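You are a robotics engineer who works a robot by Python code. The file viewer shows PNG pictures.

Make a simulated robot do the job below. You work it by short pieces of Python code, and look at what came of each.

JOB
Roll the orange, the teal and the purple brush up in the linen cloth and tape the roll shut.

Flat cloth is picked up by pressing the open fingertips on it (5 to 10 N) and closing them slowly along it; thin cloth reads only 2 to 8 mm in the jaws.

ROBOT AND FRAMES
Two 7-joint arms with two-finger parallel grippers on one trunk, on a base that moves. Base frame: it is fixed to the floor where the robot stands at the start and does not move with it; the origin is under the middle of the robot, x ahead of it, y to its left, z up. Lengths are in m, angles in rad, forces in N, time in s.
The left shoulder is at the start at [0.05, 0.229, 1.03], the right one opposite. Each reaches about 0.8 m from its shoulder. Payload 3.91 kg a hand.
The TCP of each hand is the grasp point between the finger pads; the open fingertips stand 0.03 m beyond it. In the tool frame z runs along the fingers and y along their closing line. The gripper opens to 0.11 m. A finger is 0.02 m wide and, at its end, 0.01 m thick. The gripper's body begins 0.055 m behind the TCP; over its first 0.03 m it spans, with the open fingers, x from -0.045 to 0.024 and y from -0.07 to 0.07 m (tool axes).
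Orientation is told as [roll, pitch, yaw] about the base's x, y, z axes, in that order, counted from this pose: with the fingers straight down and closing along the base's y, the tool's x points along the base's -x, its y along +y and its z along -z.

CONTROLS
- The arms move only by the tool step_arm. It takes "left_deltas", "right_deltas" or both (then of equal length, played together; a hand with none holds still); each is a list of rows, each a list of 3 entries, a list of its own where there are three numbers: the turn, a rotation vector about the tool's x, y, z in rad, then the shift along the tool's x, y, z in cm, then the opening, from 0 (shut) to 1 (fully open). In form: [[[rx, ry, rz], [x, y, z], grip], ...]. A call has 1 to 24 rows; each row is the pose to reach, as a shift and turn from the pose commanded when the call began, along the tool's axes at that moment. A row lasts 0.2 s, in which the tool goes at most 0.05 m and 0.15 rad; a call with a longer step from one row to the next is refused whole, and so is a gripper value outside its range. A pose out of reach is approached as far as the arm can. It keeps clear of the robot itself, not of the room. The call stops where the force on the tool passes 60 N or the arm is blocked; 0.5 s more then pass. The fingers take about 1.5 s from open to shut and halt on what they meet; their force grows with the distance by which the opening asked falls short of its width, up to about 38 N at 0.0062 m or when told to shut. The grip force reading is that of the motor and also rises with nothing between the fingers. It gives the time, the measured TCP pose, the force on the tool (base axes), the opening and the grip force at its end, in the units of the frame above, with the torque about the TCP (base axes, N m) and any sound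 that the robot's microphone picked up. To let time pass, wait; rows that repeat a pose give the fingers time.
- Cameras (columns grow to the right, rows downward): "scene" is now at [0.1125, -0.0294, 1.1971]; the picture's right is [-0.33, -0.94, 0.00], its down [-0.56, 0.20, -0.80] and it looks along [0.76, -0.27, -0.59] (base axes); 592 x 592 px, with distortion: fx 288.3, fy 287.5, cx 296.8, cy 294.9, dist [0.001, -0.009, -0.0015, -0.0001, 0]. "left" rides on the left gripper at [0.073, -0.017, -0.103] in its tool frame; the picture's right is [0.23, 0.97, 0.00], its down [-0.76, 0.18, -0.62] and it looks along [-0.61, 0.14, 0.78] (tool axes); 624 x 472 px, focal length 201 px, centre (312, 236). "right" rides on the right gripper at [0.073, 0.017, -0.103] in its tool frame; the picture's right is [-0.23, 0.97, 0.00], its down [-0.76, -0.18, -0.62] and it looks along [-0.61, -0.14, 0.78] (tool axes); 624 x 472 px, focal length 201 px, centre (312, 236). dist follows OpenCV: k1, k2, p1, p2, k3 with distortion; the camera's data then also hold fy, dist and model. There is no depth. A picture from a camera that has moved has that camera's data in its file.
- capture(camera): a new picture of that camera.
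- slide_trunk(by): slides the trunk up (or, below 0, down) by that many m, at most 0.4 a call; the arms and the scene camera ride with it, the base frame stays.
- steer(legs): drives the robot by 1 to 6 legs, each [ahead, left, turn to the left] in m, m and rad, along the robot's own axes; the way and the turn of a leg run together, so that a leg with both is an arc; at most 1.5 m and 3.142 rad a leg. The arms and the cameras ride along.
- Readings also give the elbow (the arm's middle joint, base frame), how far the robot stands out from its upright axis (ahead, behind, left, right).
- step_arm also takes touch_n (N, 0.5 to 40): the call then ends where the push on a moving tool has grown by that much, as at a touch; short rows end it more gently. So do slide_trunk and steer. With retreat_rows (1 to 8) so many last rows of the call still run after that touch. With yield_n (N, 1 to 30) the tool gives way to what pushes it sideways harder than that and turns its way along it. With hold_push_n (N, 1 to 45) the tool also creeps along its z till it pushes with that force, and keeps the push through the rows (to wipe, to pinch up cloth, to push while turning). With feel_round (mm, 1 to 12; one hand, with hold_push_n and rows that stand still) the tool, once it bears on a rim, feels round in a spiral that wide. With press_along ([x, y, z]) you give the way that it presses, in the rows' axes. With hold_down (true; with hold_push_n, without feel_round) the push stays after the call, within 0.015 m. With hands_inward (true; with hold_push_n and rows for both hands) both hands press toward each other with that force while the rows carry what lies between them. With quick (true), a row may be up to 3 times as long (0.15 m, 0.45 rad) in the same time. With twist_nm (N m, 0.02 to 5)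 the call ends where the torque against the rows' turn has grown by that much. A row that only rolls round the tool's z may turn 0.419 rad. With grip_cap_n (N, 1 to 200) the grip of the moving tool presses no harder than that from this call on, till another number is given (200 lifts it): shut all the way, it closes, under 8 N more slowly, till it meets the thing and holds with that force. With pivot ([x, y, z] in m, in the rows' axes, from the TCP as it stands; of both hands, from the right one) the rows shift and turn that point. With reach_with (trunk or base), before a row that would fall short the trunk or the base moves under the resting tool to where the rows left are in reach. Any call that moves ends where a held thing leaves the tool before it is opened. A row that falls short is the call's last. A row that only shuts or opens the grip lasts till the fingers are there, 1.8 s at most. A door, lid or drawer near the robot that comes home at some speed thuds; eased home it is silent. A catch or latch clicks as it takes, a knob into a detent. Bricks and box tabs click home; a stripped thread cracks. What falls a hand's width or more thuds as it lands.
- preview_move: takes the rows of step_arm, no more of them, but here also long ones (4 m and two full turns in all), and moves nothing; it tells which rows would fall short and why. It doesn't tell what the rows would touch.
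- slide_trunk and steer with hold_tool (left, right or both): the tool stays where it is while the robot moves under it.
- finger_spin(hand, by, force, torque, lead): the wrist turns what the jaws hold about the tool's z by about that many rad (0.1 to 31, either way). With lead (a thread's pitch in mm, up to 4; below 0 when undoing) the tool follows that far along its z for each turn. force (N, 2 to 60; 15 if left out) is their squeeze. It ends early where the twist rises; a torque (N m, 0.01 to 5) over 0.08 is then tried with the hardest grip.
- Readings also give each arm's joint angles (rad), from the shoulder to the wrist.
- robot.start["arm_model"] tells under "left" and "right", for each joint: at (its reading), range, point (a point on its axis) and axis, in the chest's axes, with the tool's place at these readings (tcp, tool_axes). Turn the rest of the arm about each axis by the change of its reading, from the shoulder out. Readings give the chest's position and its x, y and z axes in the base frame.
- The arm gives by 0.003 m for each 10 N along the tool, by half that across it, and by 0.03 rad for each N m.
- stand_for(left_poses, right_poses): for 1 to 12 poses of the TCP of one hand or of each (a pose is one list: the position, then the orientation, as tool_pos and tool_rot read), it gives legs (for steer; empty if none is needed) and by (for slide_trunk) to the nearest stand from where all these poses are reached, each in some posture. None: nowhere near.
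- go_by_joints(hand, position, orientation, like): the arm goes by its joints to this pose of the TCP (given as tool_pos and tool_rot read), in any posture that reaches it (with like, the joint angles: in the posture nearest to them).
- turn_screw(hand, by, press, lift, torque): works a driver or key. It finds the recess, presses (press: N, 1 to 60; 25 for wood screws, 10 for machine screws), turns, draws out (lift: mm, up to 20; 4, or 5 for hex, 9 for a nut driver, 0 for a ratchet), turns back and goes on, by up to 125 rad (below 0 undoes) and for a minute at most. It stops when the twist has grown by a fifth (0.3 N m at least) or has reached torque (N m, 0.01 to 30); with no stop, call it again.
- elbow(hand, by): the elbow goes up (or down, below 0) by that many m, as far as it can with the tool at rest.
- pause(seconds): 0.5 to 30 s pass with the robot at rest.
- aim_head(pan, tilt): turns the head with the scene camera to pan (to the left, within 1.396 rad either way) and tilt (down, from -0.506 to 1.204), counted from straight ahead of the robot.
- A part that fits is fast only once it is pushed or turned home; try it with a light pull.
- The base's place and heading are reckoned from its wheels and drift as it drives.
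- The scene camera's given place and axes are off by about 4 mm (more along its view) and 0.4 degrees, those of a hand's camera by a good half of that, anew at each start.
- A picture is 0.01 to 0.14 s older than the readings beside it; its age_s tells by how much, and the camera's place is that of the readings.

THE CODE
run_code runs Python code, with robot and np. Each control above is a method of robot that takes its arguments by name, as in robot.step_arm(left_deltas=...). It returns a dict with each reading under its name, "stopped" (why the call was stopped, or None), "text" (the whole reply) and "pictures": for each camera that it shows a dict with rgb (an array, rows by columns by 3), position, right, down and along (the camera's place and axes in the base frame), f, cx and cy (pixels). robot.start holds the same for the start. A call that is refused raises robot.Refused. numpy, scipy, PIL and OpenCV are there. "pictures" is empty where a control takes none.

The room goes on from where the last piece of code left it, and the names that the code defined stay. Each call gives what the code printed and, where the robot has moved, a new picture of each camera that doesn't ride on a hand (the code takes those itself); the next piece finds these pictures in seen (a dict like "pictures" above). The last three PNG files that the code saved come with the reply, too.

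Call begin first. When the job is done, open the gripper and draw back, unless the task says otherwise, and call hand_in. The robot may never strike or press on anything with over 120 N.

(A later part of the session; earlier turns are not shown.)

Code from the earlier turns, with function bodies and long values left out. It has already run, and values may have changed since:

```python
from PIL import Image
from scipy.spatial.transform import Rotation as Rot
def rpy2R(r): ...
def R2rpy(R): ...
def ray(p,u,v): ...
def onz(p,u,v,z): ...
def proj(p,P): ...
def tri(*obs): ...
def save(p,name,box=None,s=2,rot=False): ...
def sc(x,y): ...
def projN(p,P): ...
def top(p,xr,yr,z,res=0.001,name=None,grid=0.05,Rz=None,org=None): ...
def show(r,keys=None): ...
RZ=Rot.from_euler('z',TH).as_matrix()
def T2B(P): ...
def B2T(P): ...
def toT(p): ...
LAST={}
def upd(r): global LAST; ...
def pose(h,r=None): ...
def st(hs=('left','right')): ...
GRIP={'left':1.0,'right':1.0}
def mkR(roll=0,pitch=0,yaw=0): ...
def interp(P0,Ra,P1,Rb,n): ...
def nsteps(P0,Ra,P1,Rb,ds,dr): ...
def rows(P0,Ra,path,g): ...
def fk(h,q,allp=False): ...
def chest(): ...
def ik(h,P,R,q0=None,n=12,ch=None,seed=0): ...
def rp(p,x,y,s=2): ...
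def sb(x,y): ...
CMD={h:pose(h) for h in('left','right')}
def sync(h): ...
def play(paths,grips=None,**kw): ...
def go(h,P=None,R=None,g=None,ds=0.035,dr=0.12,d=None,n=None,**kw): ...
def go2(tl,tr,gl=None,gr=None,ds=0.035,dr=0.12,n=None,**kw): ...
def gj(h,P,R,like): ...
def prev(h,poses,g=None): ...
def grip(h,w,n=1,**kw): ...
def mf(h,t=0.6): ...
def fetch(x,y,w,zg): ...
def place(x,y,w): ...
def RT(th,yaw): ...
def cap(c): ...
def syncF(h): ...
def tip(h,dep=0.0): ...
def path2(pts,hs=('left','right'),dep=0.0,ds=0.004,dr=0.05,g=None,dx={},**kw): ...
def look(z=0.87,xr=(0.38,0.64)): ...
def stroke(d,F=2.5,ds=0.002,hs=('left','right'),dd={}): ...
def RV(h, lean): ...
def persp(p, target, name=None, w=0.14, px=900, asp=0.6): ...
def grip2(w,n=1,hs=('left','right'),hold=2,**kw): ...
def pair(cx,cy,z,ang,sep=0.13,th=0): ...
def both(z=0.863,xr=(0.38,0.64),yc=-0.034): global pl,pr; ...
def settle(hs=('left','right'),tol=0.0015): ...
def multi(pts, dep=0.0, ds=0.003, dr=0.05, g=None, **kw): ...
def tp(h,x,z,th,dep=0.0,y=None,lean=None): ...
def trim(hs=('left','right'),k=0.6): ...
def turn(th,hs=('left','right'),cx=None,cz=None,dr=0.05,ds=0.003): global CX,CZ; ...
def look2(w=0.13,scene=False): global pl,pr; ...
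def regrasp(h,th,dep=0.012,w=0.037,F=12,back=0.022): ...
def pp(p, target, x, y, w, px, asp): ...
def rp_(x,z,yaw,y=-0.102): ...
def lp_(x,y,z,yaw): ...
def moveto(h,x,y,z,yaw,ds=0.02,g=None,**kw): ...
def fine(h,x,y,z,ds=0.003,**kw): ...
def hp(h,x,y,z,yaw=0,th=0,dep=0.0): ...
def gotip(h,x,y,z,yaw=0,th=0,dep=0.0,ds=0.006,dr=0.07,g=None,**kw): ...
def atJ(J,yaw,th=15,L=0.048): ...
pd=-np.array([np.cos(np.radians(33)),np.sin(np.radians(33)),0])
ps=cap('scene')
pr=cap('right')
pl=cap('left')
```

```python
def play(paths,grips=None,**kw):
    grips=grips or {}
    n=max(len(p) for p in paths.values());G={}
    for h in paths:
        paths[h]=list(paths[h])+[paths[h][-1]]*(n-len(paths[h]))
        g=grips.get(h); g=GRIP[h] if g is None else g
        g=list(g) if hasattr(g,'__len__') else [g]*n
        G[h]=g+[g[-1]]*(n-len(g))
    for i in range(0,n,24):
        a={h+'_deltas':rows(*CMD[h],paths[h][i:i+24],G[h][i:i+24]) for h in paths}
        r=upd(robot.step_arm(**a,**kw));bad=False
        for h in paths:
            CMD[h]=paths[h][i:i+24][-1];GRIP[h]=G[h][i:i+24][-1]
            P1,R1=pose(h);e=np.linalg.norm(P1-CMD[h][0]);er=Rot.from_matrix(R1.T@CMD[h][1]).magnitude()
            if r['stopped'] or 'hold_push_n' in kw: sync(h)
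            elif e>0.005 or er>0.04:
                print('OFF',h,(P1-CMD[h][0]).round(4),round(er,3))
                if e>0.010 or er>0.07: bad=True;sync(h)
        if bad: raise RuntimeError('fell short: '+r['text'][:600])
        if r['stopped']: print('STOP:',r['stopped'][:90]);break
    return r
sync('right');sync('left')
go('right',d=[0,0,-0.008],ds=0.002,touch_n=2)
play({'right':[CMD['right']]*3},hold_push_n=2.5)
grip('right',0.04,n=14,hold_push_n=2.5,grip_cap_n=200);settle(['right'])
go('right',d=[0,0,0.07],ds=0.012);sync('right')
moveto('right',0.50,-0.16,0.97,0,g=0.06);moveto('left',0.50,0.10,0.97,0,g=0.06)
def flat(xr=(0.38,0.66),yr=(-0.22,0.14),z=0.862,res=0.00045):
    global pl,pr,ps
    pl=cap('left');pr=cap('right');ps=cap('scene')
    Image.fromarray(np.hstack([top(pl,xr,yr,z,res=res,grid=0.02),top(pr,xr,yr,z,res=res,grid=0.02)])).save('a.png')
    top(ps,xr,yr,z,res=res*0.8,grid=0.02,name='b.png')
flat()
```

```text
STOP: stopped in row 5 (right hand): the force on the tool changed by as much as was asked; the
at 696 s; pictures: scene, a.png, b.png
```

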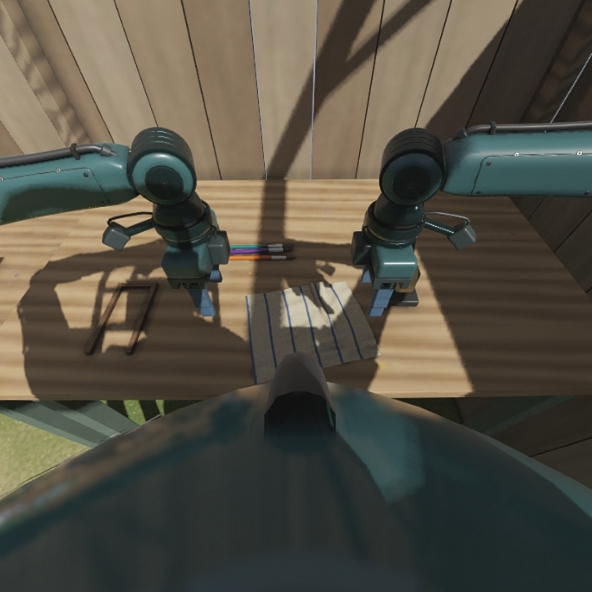

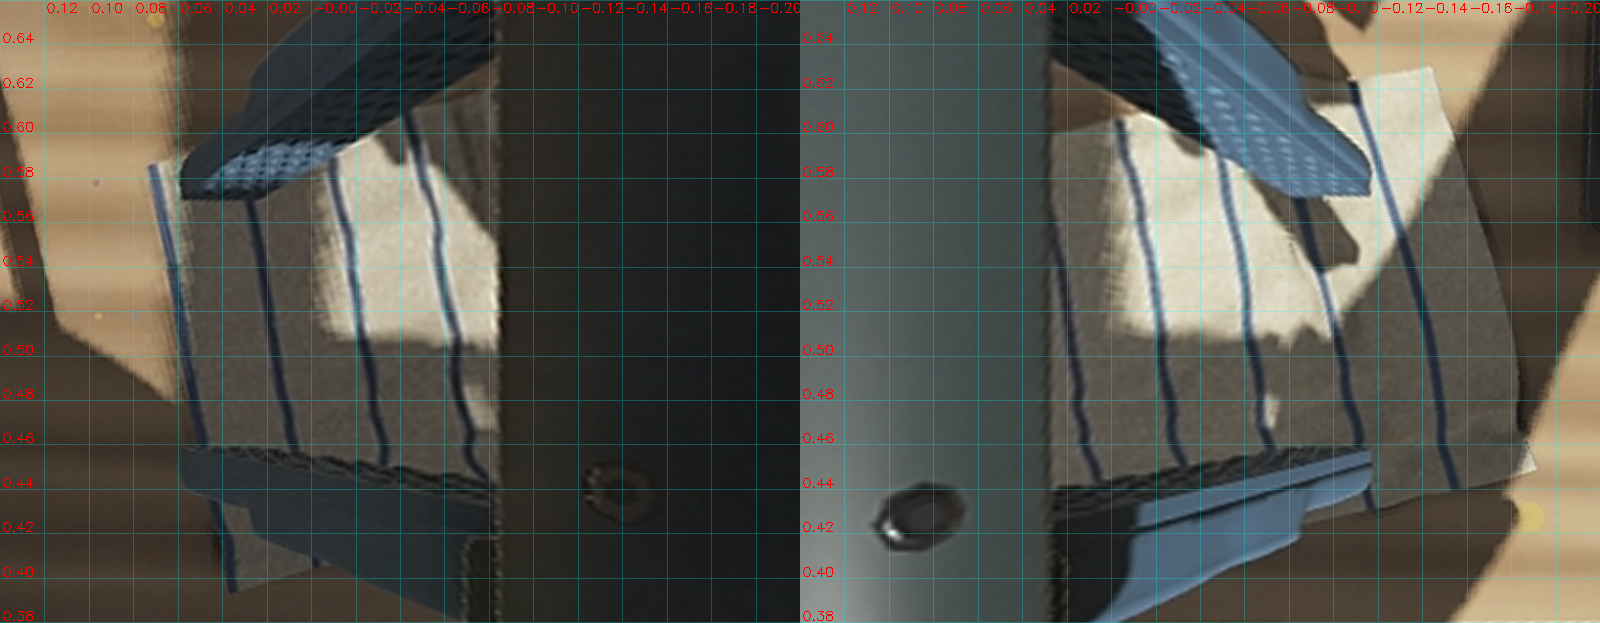

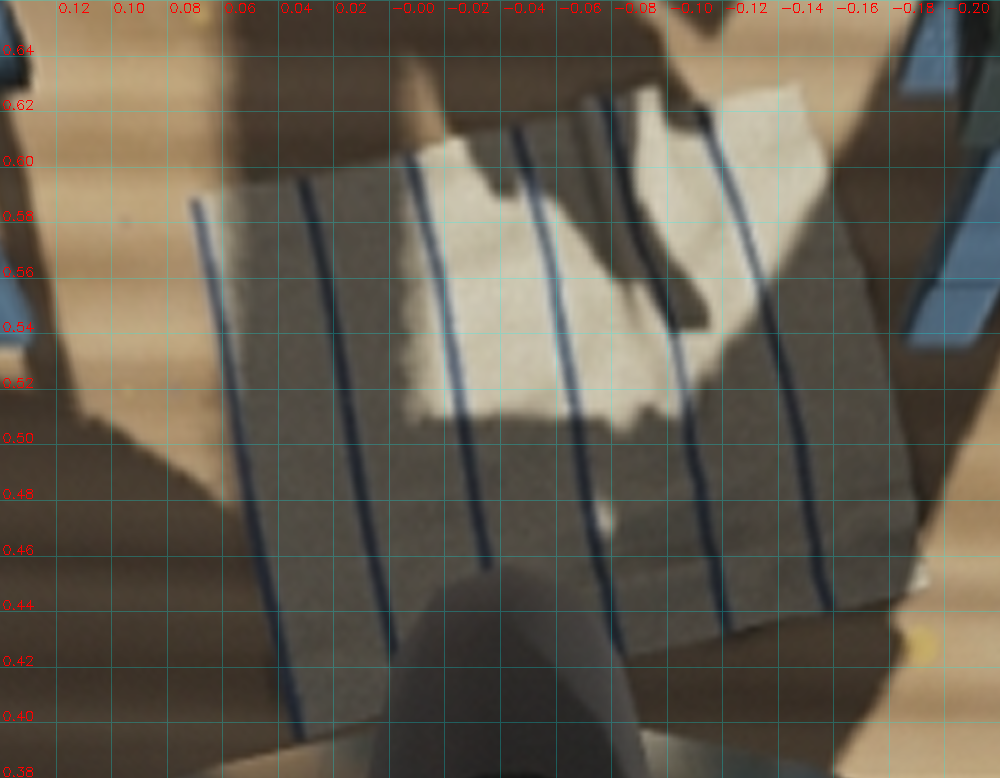

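```python
sync('left');sync('right')
go2(*pair(0.565,-0.0465,0.885,11,0.165),gl=0.05/0.11,gr=0.05/0.11,ds=0.02);settle();trim(k=0.7)
go2(*pair(0.565,-0.0465,0.866,11,0.165),ds=0.005)
play({h:[CMD[h]]*8 for h in('left','right')},hold_push_n=2.5)
for h in('left','right'): syncF(h)
st()
z=(tip('left')[2]+tip('right')[2])/2
T=pair(0.612,-0.035,z,0,0.179)
for h,t in zip(('left','right'),T): t[0][2]=CMD[h][0][2]
go2(*T,ds=0.003,dr=0.02,hold_push_n=2.5)
st()
for h in('left','right'): syncF(h)
go2(*pair(0.612,-0.035,0.89,0,0.179),ds=0.008);sync('left');sync('right')
go2(*pair(0.55,-0.035,0.97,0,0.24),ds=0.03,gl=0.003/0.11,gr=0.003/0.11);settle()
flat(xr=(0.42,0.70))
```

```text
left pos [0.5475 0.0356 0.8896] rpy [ 0.002  0.004 -1.381] F [-0.1  0.1  4.6] M [-0.01  0.03 -0.01] open 0.0497 gf 0.0
right pos [ 0.5802 -0.1266  0.8915] rpy [-0.003  0.006  1.763] F [ 0.8 -0.8  3.1] M [-0.03 -0.03  0.  ] open 0.0503 gf 0.1
  t 701.6 stopped None
left pos [0.6132 0.0537 0.8913] rpy [ 2.000e-03  1.000e-03 -1.567e+00] F [ 0.2 -0.4  1.5] M [-0.02  0.01  0.01] open 0.0497 gf 0.0
right pos [ 0.6129 -0.124   0.891 ] rpy [ 1.000e-03 -0.000e+00  1.568e+00] F [-1.2  0.1  3.2] M [ 0.02 -0.13 -0.01] open 0.0499 gf 0.0
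  t 706.6 stopped None
at 710 s; pictures: scene, a.png, b.png
```

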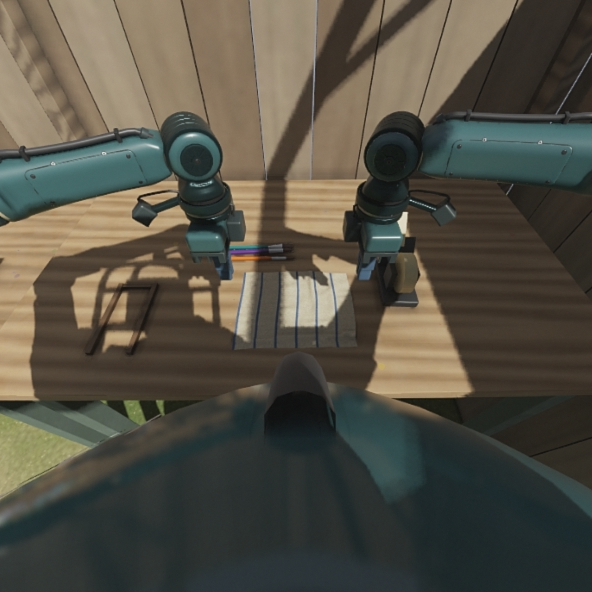

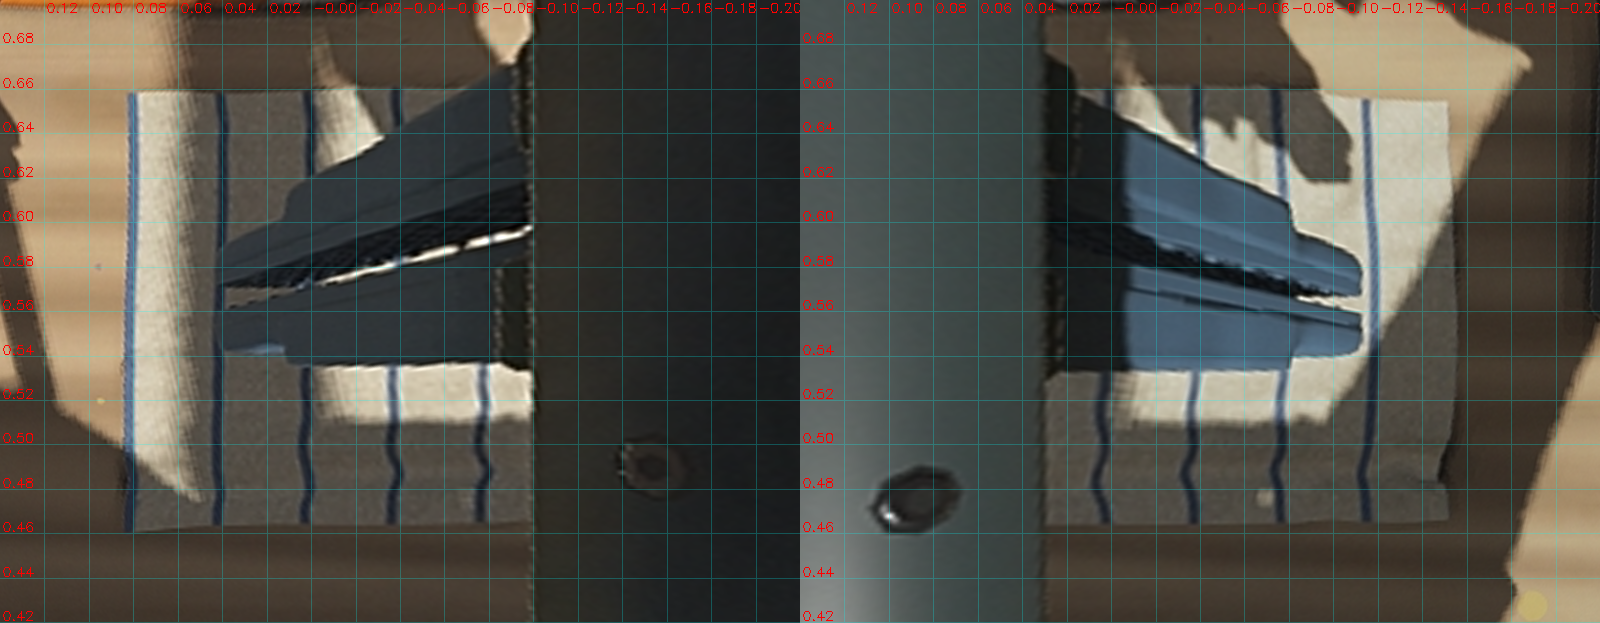

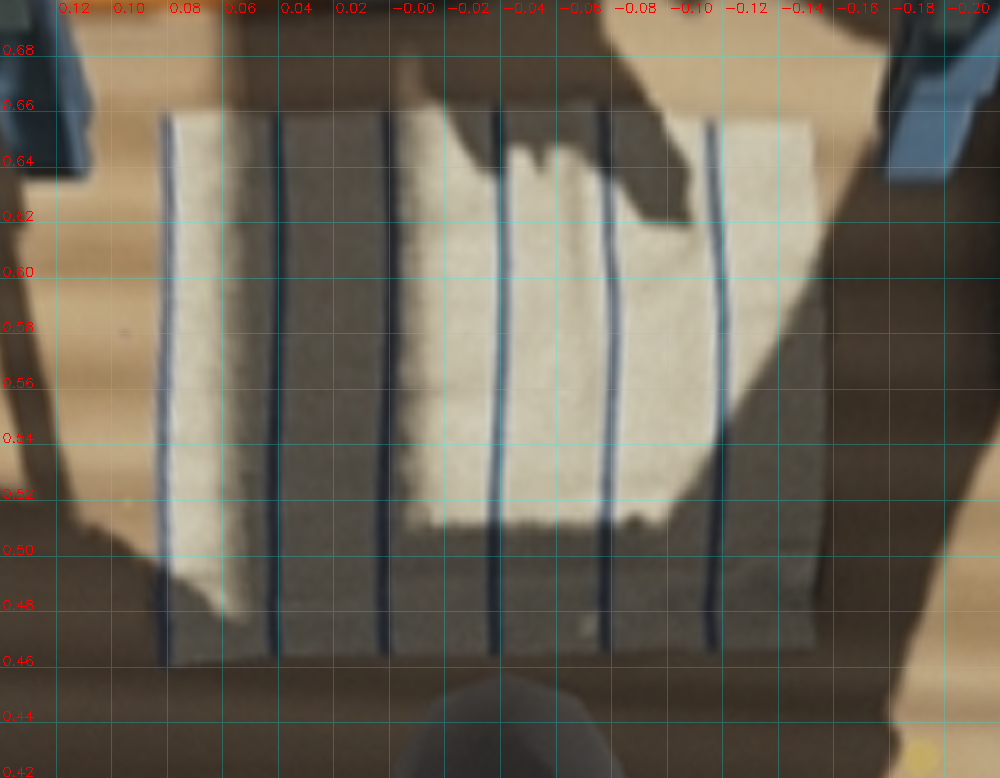

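```python
sync('left');sync('right')
moveto('right',0.52,-0.16,0.96,0)
moveto('left',0.70,0.075,0.925,0,g=0.09,ds=0.03);settle(['left'])
pl=cap('left');ps=cap('scene')
a=top(pl,(0.68,0.77),(-0.05,0.20),0.866,res=0.0002,grid=0.02);b=top(ps,(0.68,0.77),(-0.05,0.20),0.866,res=0.0002,grid=0.02)
Image.fromarray(np.vstack([a,b])).save('a.png');st()
```

```text
left pos [0.6997 0.0759 0.9546] rpy [ 0.002 -0.005 -1.565] F [ 0.1 -0.4 -0.1] M [-0.02  0.03  0.  ] open 0.0899 gf 0.0
right pos [ 0.5205 -0.1606  0.9905] rpy [0.003 0.    1.575] F [0.4 0.9 0.1] M [-0.03  0.01  0.02] open 0.0025 gf 0.1
  t 713.0 stopped None
at 713 s; pictures: scene, a.png
```

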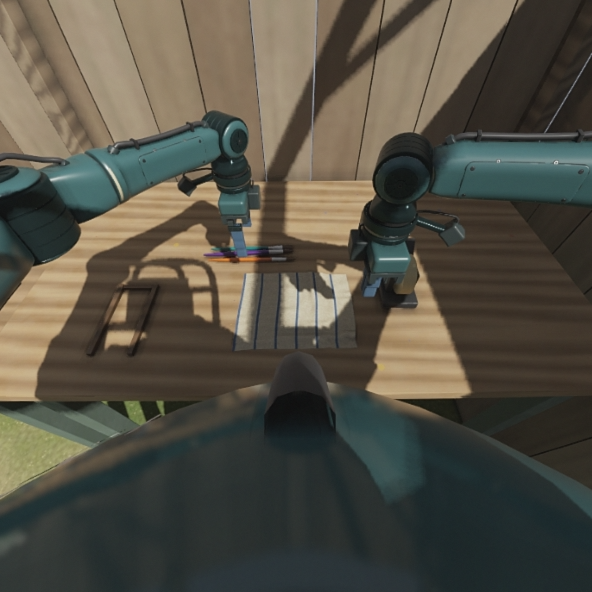

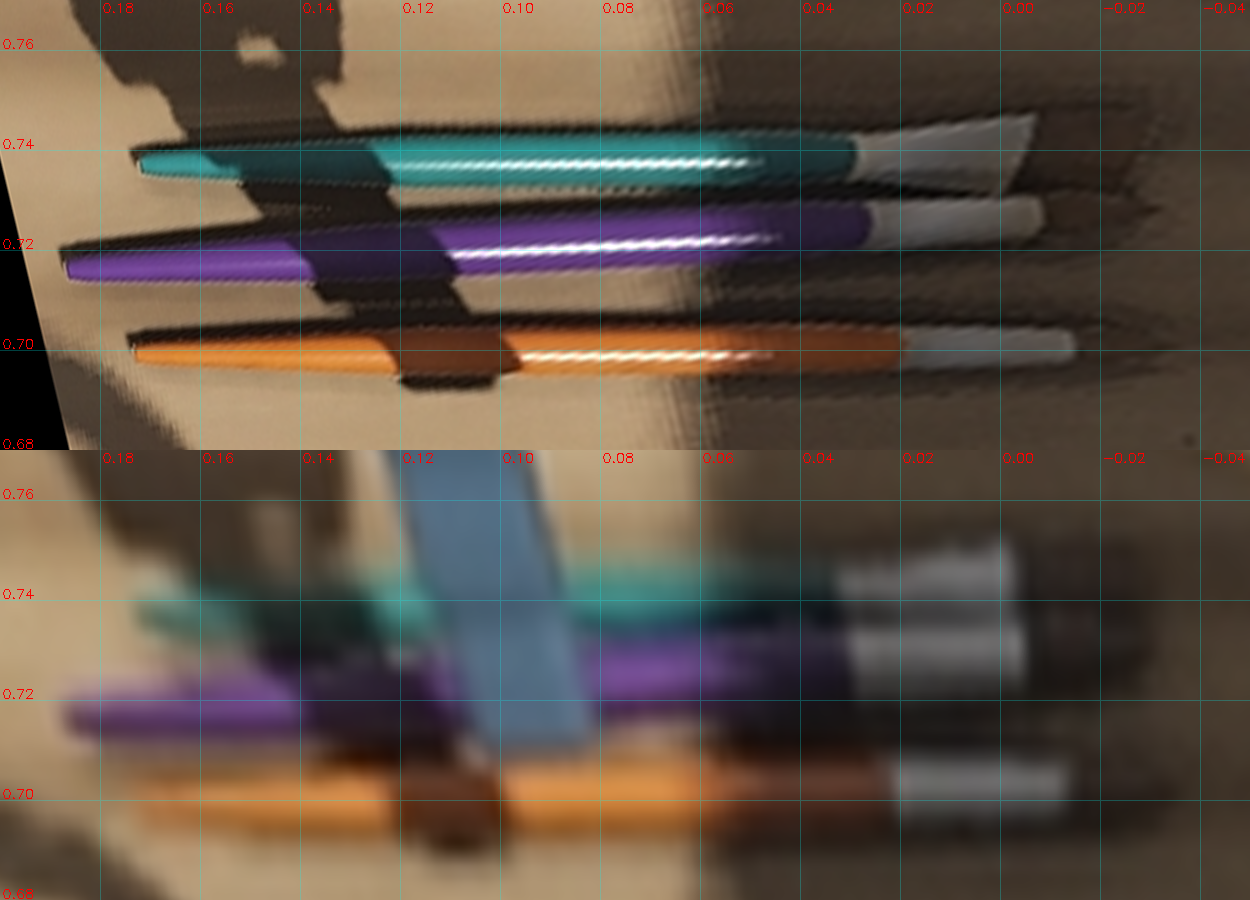

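```python
def pick(h,x,y,yaw,w,z=0.8625,F=10):
    moveto(h,x,y,0.885,yaw,g=w,ds=0.02,grip_cap_n=200);settle([h])
    fine(h,x,y,0.8735,ds=0.004);fine(h,x,y,0.8735) if np.linalg.norm(tip(h)[:2]-[x,y])>0.0012 else None
    r=fine(h,x,y,z,ds=0.002,touch_n=2);print('at',tip(h))
    grip(h,0.0,n=8,grip_cap_n=F);settle([h]);print('open',LAST[h+'_opening'],LAST[h+'_gripper_force'])
def put(h,x,y,yaw,z,w,zc=0.89):
    p=tip(h);go(h,d=[0,0,zc-p[2]],ds=0.006)
    moveto(h,x,y,zc,yaw,ds=0.018)
    fine(h,x,y,z+0.005,ds=0.005);r=fine(h,x,y,z,ds=0.001,touch_n=1.3);print('put',tip(h))
    grip(h,w,n=5,grip_cap_n=200);settle([h]);go(h,d=[0,0,0.03],ds=0.005)
pick('left',0.6985,0.052,0,0.0145)
zg=tip('left')[2]
put('left',0.607,-0.035+(0.052-0.069),0,zg+0.0012,0.015)
pick('left',0.714,0.187,3,0.016,z=0.862,F=8)
go('left',d=[-0.028,0,0.0005],ds=0.004)
grip('left',0.016,n=5,grip_cap_n=200);settle(['left']);go('left',d=[0,0,0.03],ds=0.006)
moveto('left',0.67,0.075,0.925,0,g=0.10,ds=0.03);settle(['left'])
pl=cap('left');ps=cap('scene')
a=top(pl,(0.66,0.77),(-0.05,0.20),0.866,res=0.00025,grid=0.02);b=top(ps,(0.58,0.68),(-0.16,0.09),0.866,res=0.00025,grid=0.02)
Image.fromarray(np.vstack([a[:,:1000],b[:,:1000]])).save('a.png');st()
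```

```text
at [0.7002 0.0535 0.8599]
open 0.0053 12.7
put [ 0.6067 -0.0529  0.8617]
at [0.7127 0.1865 0.8634]
open 0.005 10.8
left pos [0.6698 0.0762 0.9535] rpy [ 0.006 -0.002 -1.566] F [-0.4 -0.1  0.3] M [ 0.03  0.02 -0.01] open 0.0998 gf 0.1
right pos [ 0.5204 -0.1605  0.9905] rpy [0.003 0.    1.575] F [ 0.4 -0.2  0.3] M [0.03 0.01 0.01] open 0.0025 gf 0.2
  t 746.0 stopped None
at 746 s; pictures: scene, a.png
```

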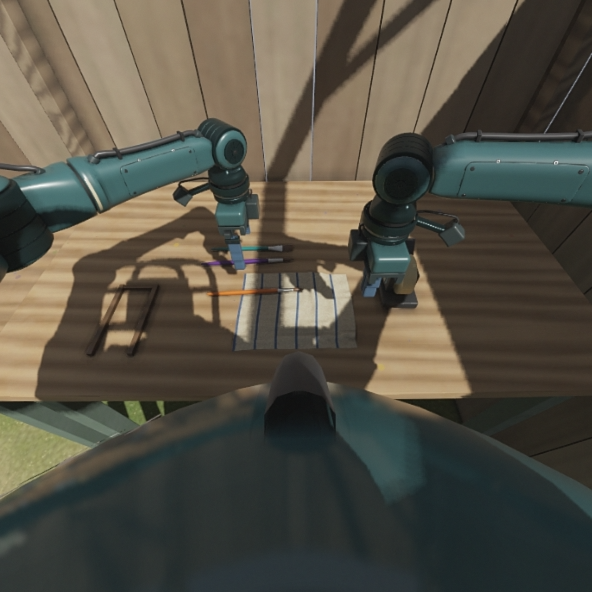

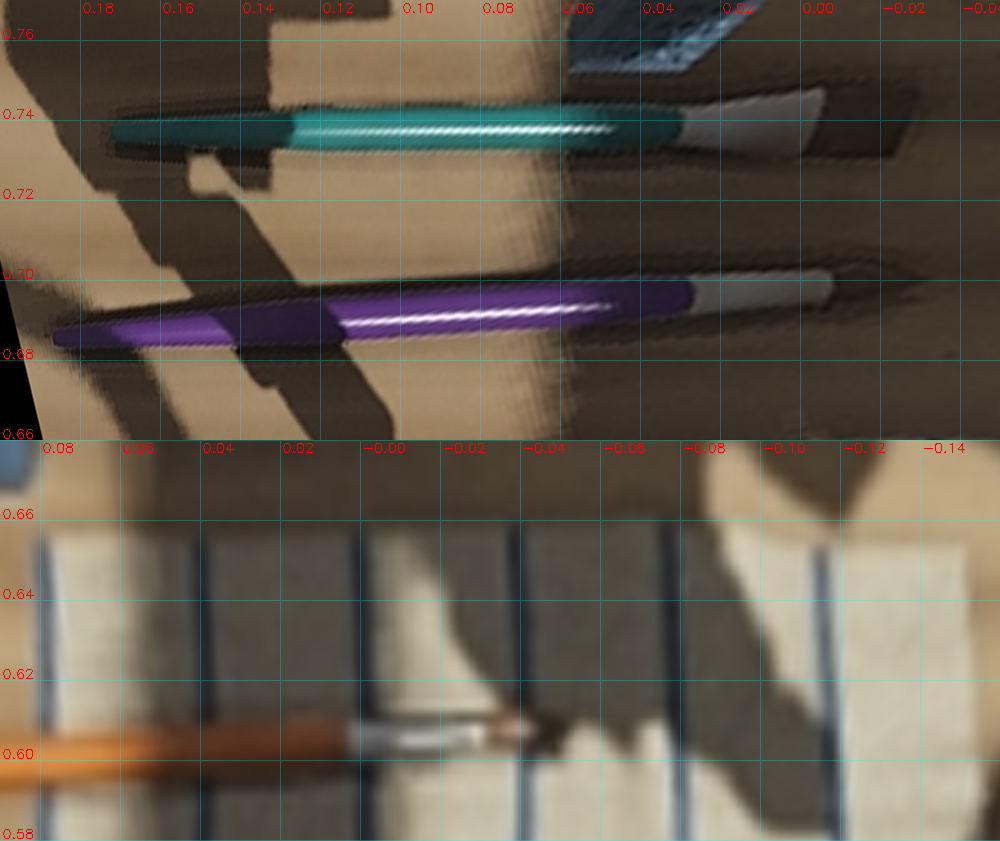

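```python
moveto('left',0.602,0.055,0.925,0,g=0.06,ds=0.03);settle(['left'])
pl=cap('left');ps=cap('scene')
a=top(pl,(0.56,0.67),(-0.08,0.19),0.866,res=0.00025,grid=0.02);b=top(ps,(0.56,0.67),(-0.08,0.19),0.866,res=0.00025,grid=0.02)
Image.fromarray(np.vstack([a,b])).save('a.png');st()
```

```text
left pos [0.5993 0.0552 0.9549] rpy [ 0.006 -0.004 -1.566] F [-0.1 -0.2  0.1] M [-0.01  0.03  0.01] open 0.0595 gf 0.0
right pos [ 0.5205 -0.1606  0.9905] rpy [0.003 0.    1.575] F [-0.2  0.2  0.1] M [-0.02 -0.    0.01] open 0.0025 gf 0.1
  t 747.4 stopped None
at 747 s; pictures: scene, a.png
```

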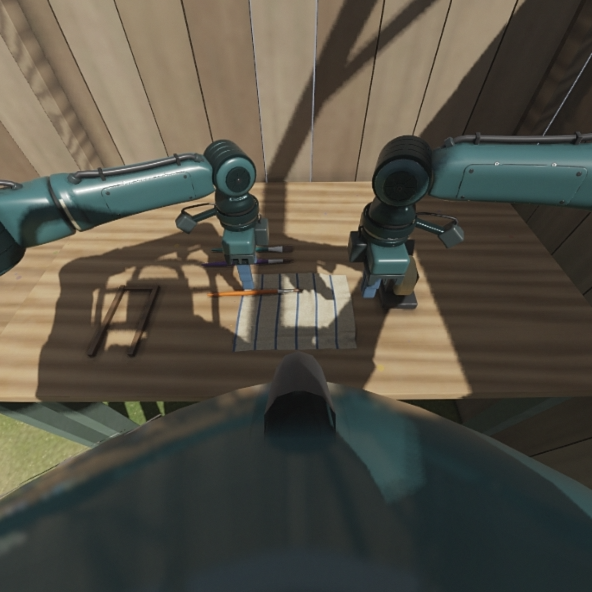

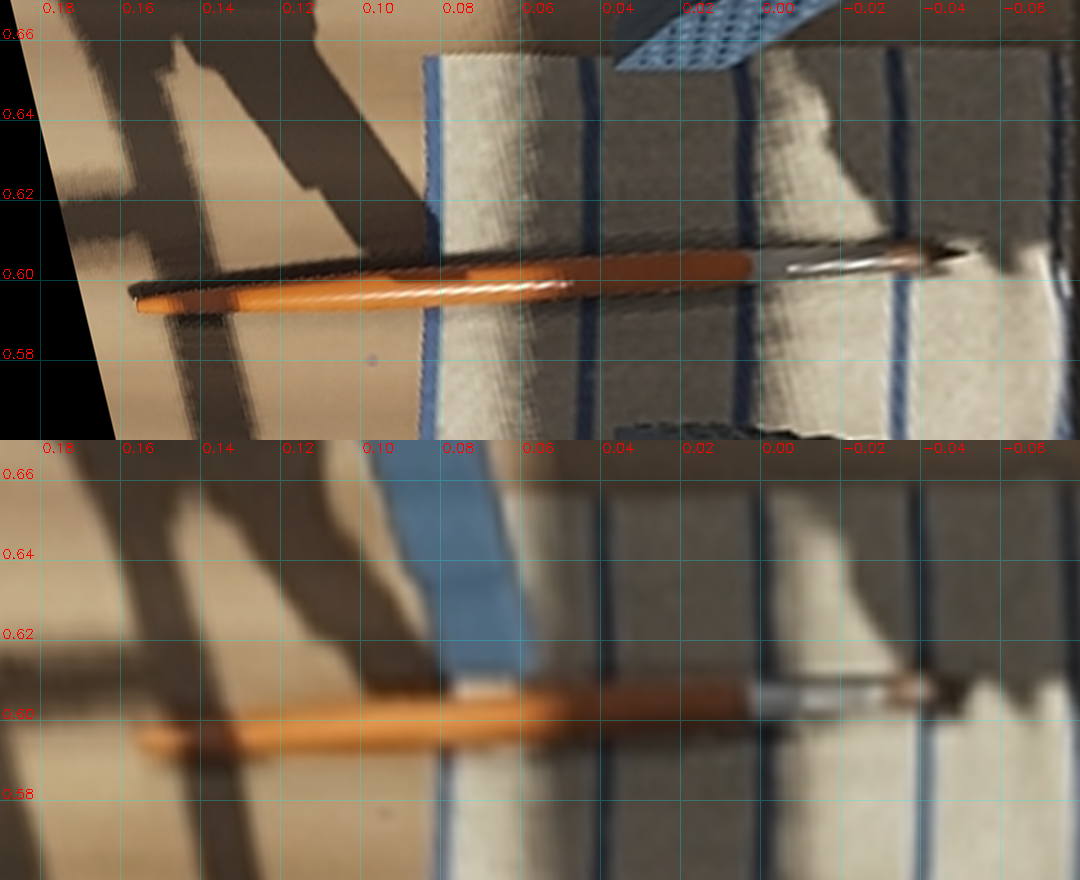

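```python
def pick(h,x,y,yaw,w,z=0.863,F=10,wc=0.005):
    moveto(h,x,y,0.885,yaw,g=w,ds=0.02,grip_cap_n=200);settle([h]);trim([h],0.7)
    e=np.array([x,y,0])-tip(h)*[1,1,0]
    go(h,d=[e[0]*0.5,e[1]*0.5,0.868-tip(h)[2]],ds=0.004,touch_n=2)
    go(h,d=[0,0,0.8*(z-tip(h)[2])],ds=0.0015,touch_n=2);print('at',tip(h))
    grip(h,wc,n=8,grip_cap_n=F);settle([h]);print('open',LAST[h+'_opening'],LAST[h+'_gripper_force'])
pick('left',0.6003,0.055,3.7,0.02,z=0.8635)
go('left',d=[0,0,0.02],ds=0.005)
pl=cap('left');ps=cap('scene')
a=top(pl,(0.56,0.67),(-0.08,0.19),0.886,res=0.00025,grid=0.02);b=top(ps,(0.56,0.67),(-0.08,0.19),0.886,res=0.00025,grid=0.02)
Image.fromarray(np.vstack([a,b])).save('a.png');st()
```

```text
at [0.6014 0.0554 0.864 ]
open 0.0088 12.9
left pos [0.6001 0.0561 0.9133] rpy [ 0.005 -0.004 -1.505] F [-0.5 -0.6 -0.3] M [0. 0. 0.] open 0.0088 gf 13.0
right pos [ 0.5205 -0.1606  0.9905] rpy [0.003 0.    1.575] F [ 1.3 -0.2 -0.4] M [-0.01  0.05 -0.01] open 0.0025 gf 0.0
  t 755.5 stopped None
at 756 s; pictures: scene, a.png
```

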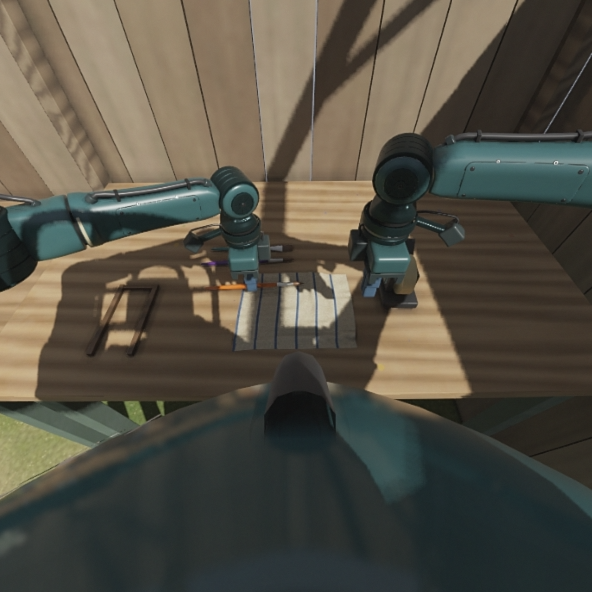

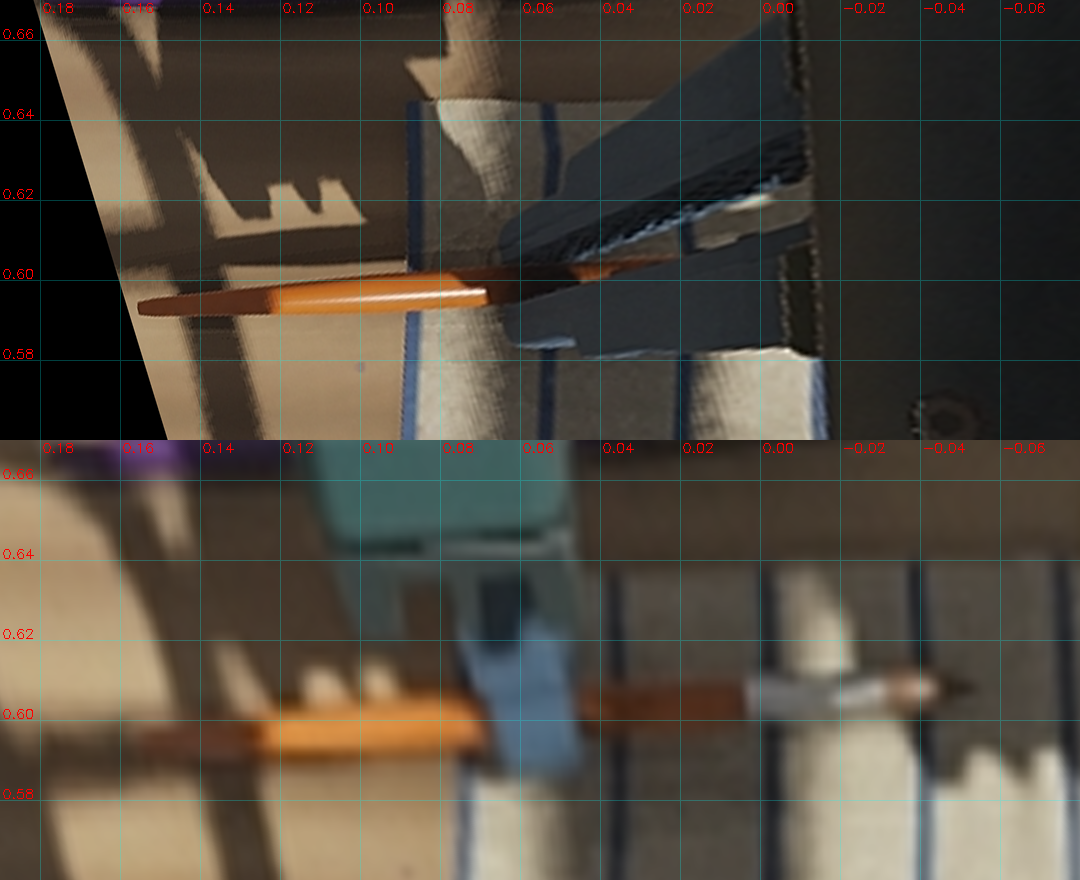

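```python
def put(h,x,y,yaw,z,w,zc=0.885):
    p=tip(h)
    if p[2]<zc-0.003: go(h,d=[0,0,zc-p[2]],ds=0.006)
    moveto(h,x,y,zc,yaw,ds=0.015);trim([h],0.7)
    e=np.array([x,y,0])-tip(h)*[1,1,0]
    go(h,d=[e[0]*0.5,e[1]*0.5,z+0.005-tip(h)[2]],ds=0.004,touch_n=2)
    go(h,d=[0,0,(z-tip(h)[2])],ds=0.001,touch_n=1.3);print('put',tip(h))
    o=LAST[h+'_opening'];GRIP[h]=(o-0.001)/0.11
    grip(h,w,n=5);settle([h]);go(h,d=[0,0,0.03],ds=0.005)
put('left',0.610,-0.031,0,0.8636,0.016)
pick('left',0.6925,0.078,3.7,0.022,z=0.8632,wc=0.007)
go('left',d=[0,0,0.02],ds=0.005)
pl=cap('left');ps=cap('scene')
a=top(pl,(0.65,0.73),(-0.06,0.20),0.886,res=0.00025,grid=0.02);b=top(ps,(0.56,0.67),(-0.17,0.09),0.866,res=0.00025,grid=0.02)
Image.fromarray(np.vstack([a[:,:1040],b[:,:1040]])).save('a.png');st()
```

```text
put [ 0.6104 -0.0302  0.8663]
at [0.6941 0.078  0.8648]
open 0.01 14.9
left pos [0.6943 0.0787 0.9157] rpy [ 0.006 -0.005 -1.506] F [-0.2 -0.7 -0.5] M [-0.01  0.01  0.01] open 0.01 gf 14.6
right pos [ 0.5205 -0.1606  0.9905] rpy [0.003 0.    1.575] F [-1.2  0.1  0. ] M [ 0.02 -0.01  0.01] open 0.0025 gf 0.1
  t 772.7 stopped None
at 773 s; pictures: scene, a.png
```

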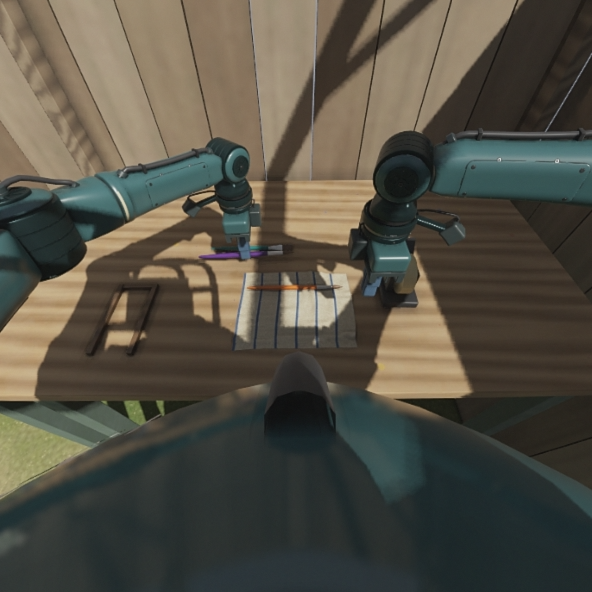

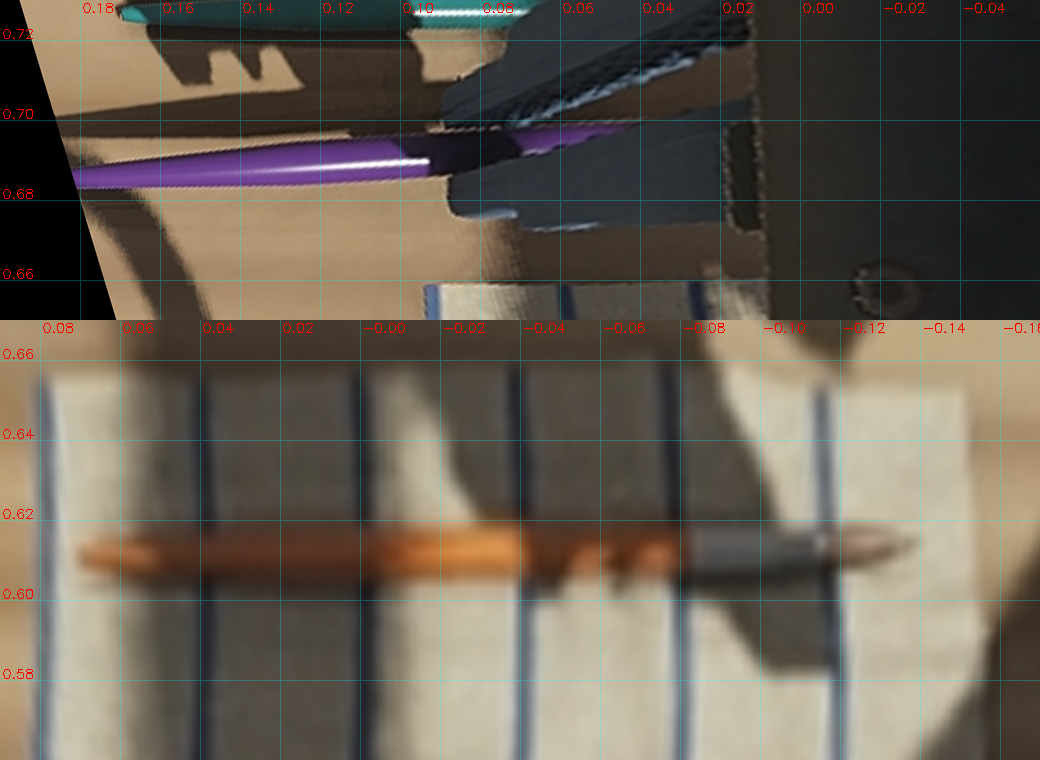

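```python
put('left',0.586,-0.0345,0,0.8645,0.016)
moveto('left',0.5975,-0.04,0.885,0,g=0.046,grip_cap_n=200);settle(['left']);trim(['left'],0.7)
go('left',d=[0,0,0.869-tip('left')[2]],ds=0.004,touch_n=2)
go('left',d=[0,0,0.8*(0.8638-tip('left')[2])],ds=0.0015,touch_n=2);print(tip('left'))
grip('left',0.0205,n=16,grip_cap_n=8);settle(['left']);st(['left'])
pl=cap('left');ps=cap('scene')
a=top(pl,(0.56,0.67),(-0.17,0.09),0.866,res=0.00025,grid=0.02);b=top(ps,(0.56,0.67),(-0.17,0.09),0.866,res=0.00025,grid=0.02)
Image.fromarray(np.vstack([a[:,:1040],b[:,:1040]])).save('a.png')
```

```text
STOP: stopped in row 5 (left hand): the force on the tool changed by as much as was asked; the c
put [ 0.5876 -0.0363  0.8653]
[ 0.5978 -0.0377  0.866 ]
left pos [ 0.5979 -0.0377  0.8958] rpy [-0.004 -0.004 -1.573] F [ 0.  -0.6 -0.3] M [-0.01 -0.    0.01] open 0.0218 gf 0.2
  t 793.6 stopped None
at 794 s; pictures: scene, a.png
```

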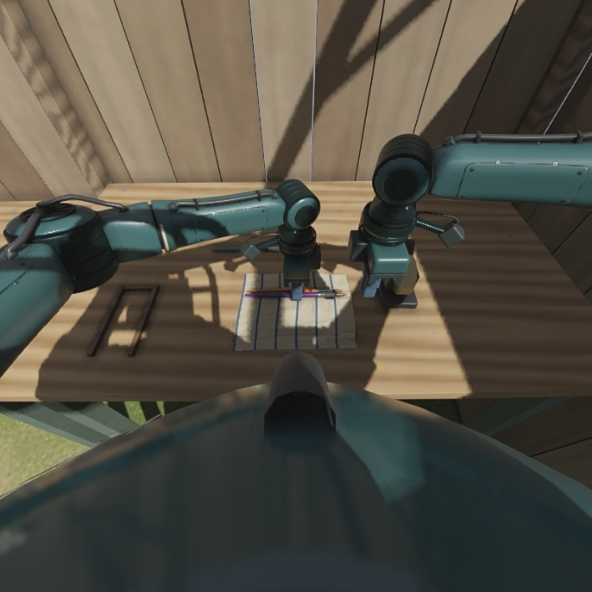

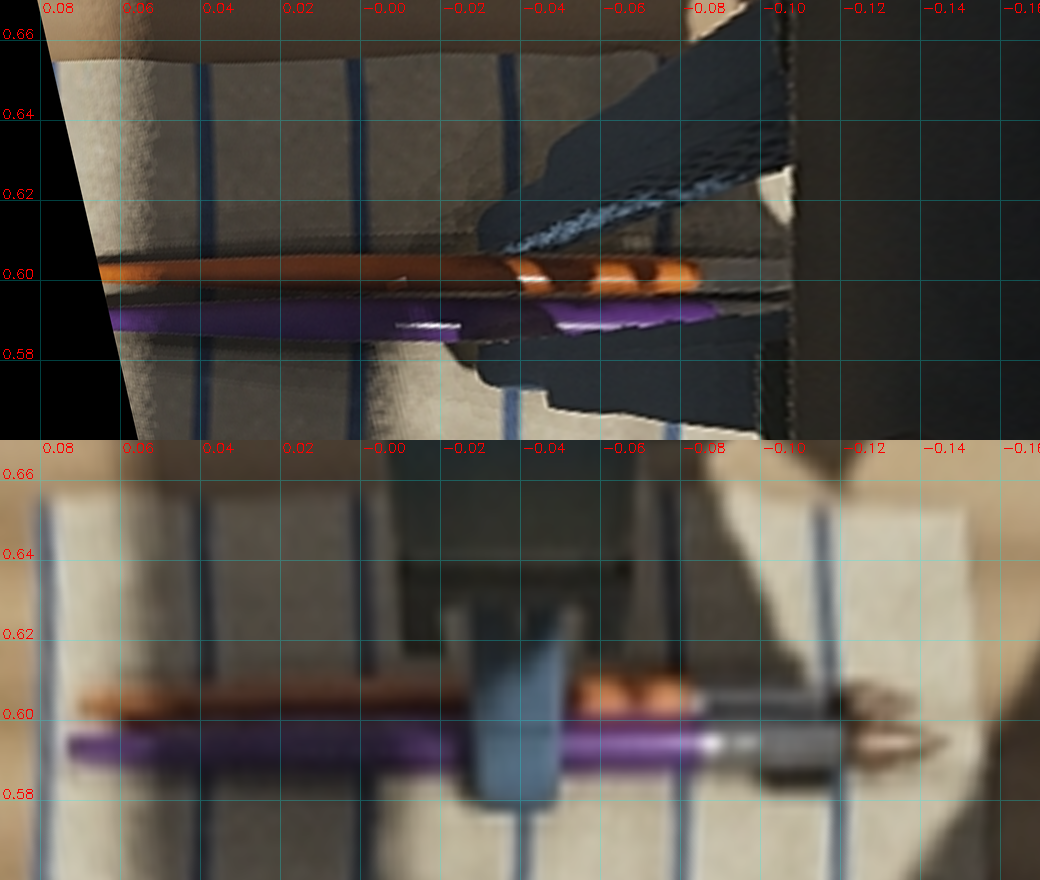

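```python
grip('left',0.0185,n=5,grip_cap_n=6);settle(['left']);st(['left'])
GRIP['left']=LAST['left_opening']/0.11
grip('left',0.03,n=5);settle(['left'])
go('left',d=[0,0,0.03],ds=0.006)
pick('left',0.7378,0.08,0.5,0.02,z=0.8625,wc=0.006)
go('left',d=[0,0,0.03],ds=0.005)
moveto('left',0.598,-0.027,0.895,0,ds=0.015);trim(['left'],0.7)
pl=cap('left');ps=cap('scene')
a=top(pl,(0.56,0.67),(-0.17,0.09),0.866,res=0.00025,grid=0.02);b=top(ps,(0.56,0.67),(-0.17,0.09),0.866,res=0.00025,grid=0.02)
Image.fromarray(np.vstack([a[:,:1040],b[:,:1040]])).save('a.png');print(tip('left'))
```

```text
left pos [ 0.5979 -0.0377  0.8957] rpy [-0.004 -0.004 -1.573] F [-0.3 -0.4 -0.2] M [-0.03 -0.01  0.01] open 0.0207 gf 0.6
  t 795.1 stopped None
at [0.7374 0.0798 0.8632]
open 0.0095 11.5
[ 0.596  -0.0253  0.897 ]
at 811 s; pictures: scene, a.png
```

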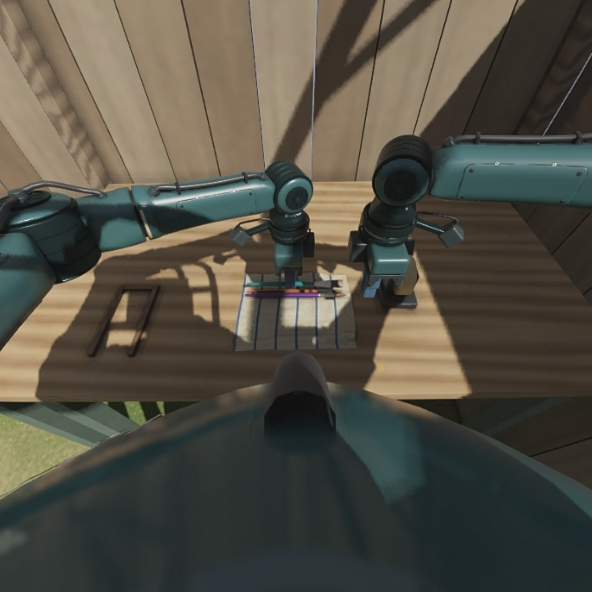

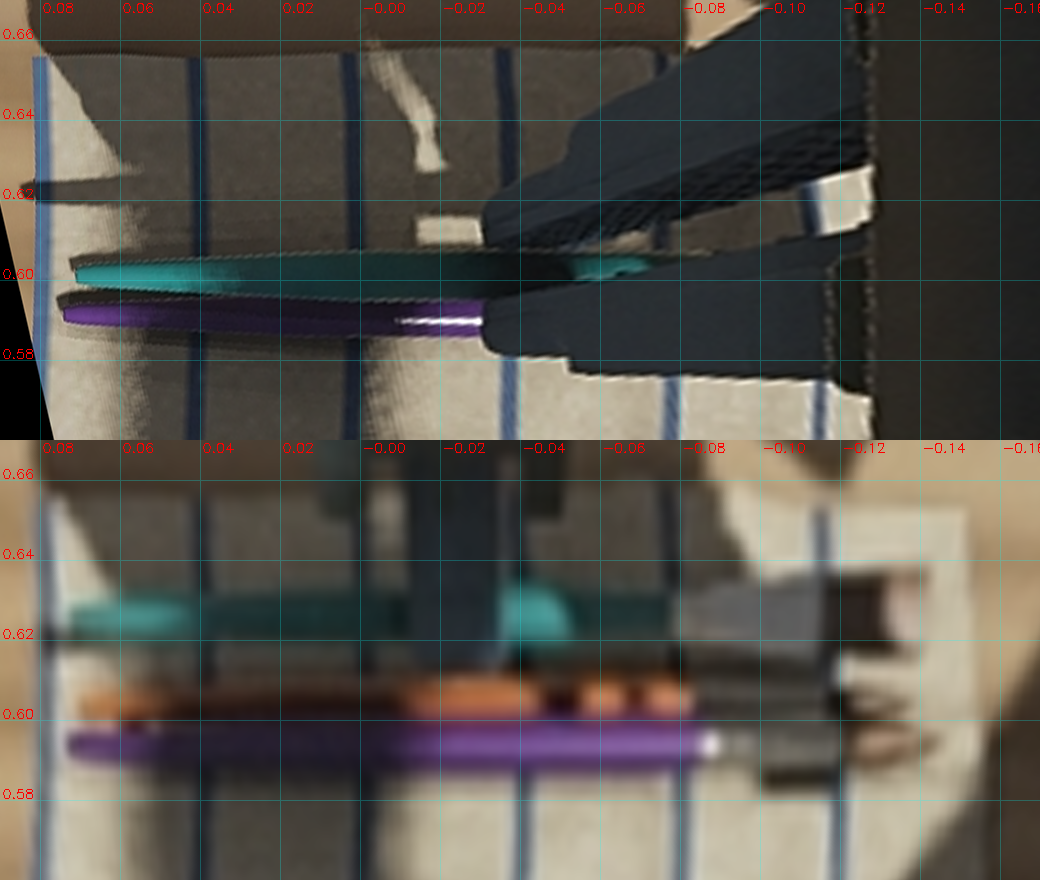

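```python
go('left',d=[0.6003-tip('left')[0],-0.003,0.880-tip('left')[2]],ds=0.004);print(tip('left'))
e=0.6005-tip('left')[0]
go('left',d=[e*0.7,0,0.876-tip('left')[2]],ds=0.001,touch_n=1.3);print(tip('left'))
go('left',d=[0,0,0.8738-tip('left')[2]],ds=0.0007,touch_n=1.0);print(tip('left'),mf('left'))
GRIP['left']=(LAST['left_opening']-0.001)/0.11
grip('left',0.0135,n=4);settle(['left']);print(LAST['left_opening'])
go('left',d=[0,0,0.02],ds=0.003)
moveto('left',0.598,0.03,0.905,0,g=0.04,ds=0.015,grip_cap_n=200)
moveto('right',0.598,-0.105,0.905,0,g=0.04,ds=0.02,grip_cap_n=200);settle()
pl=cap('left');pr=cap('right');ps=cap('scene')
a=top(pl,(0.57,0.67),(-0.17,0.09),0.868,res=0.00025,grid=0.02);b=top(pr,(0.57,0.67),(-0.17,0.09),0.868,res=0.00025,grid=0.02)
Image.fromarray(np.vstack([a[:,:1040],b[:,:1040]])).save('a.png')
u,v=proj(ps,[0.6,-0.035,0.87]).astype(int);save(ps,'b.png',(u-70,v-30,u+70,v+30),8)
```

```text
[ 0.6014 -0.0303  0.8799]
[ 0.6011 -0.0277  0.8759]
STOP: stopped in row 3 (left hand): the force on the tool changed by as much as was asked; the c
[ 0.6012 -0.0293  0.8737] [-0.01 -0.33  0.56]
0.0131
at 824 s; pictures: scene, a.png, b.png
```

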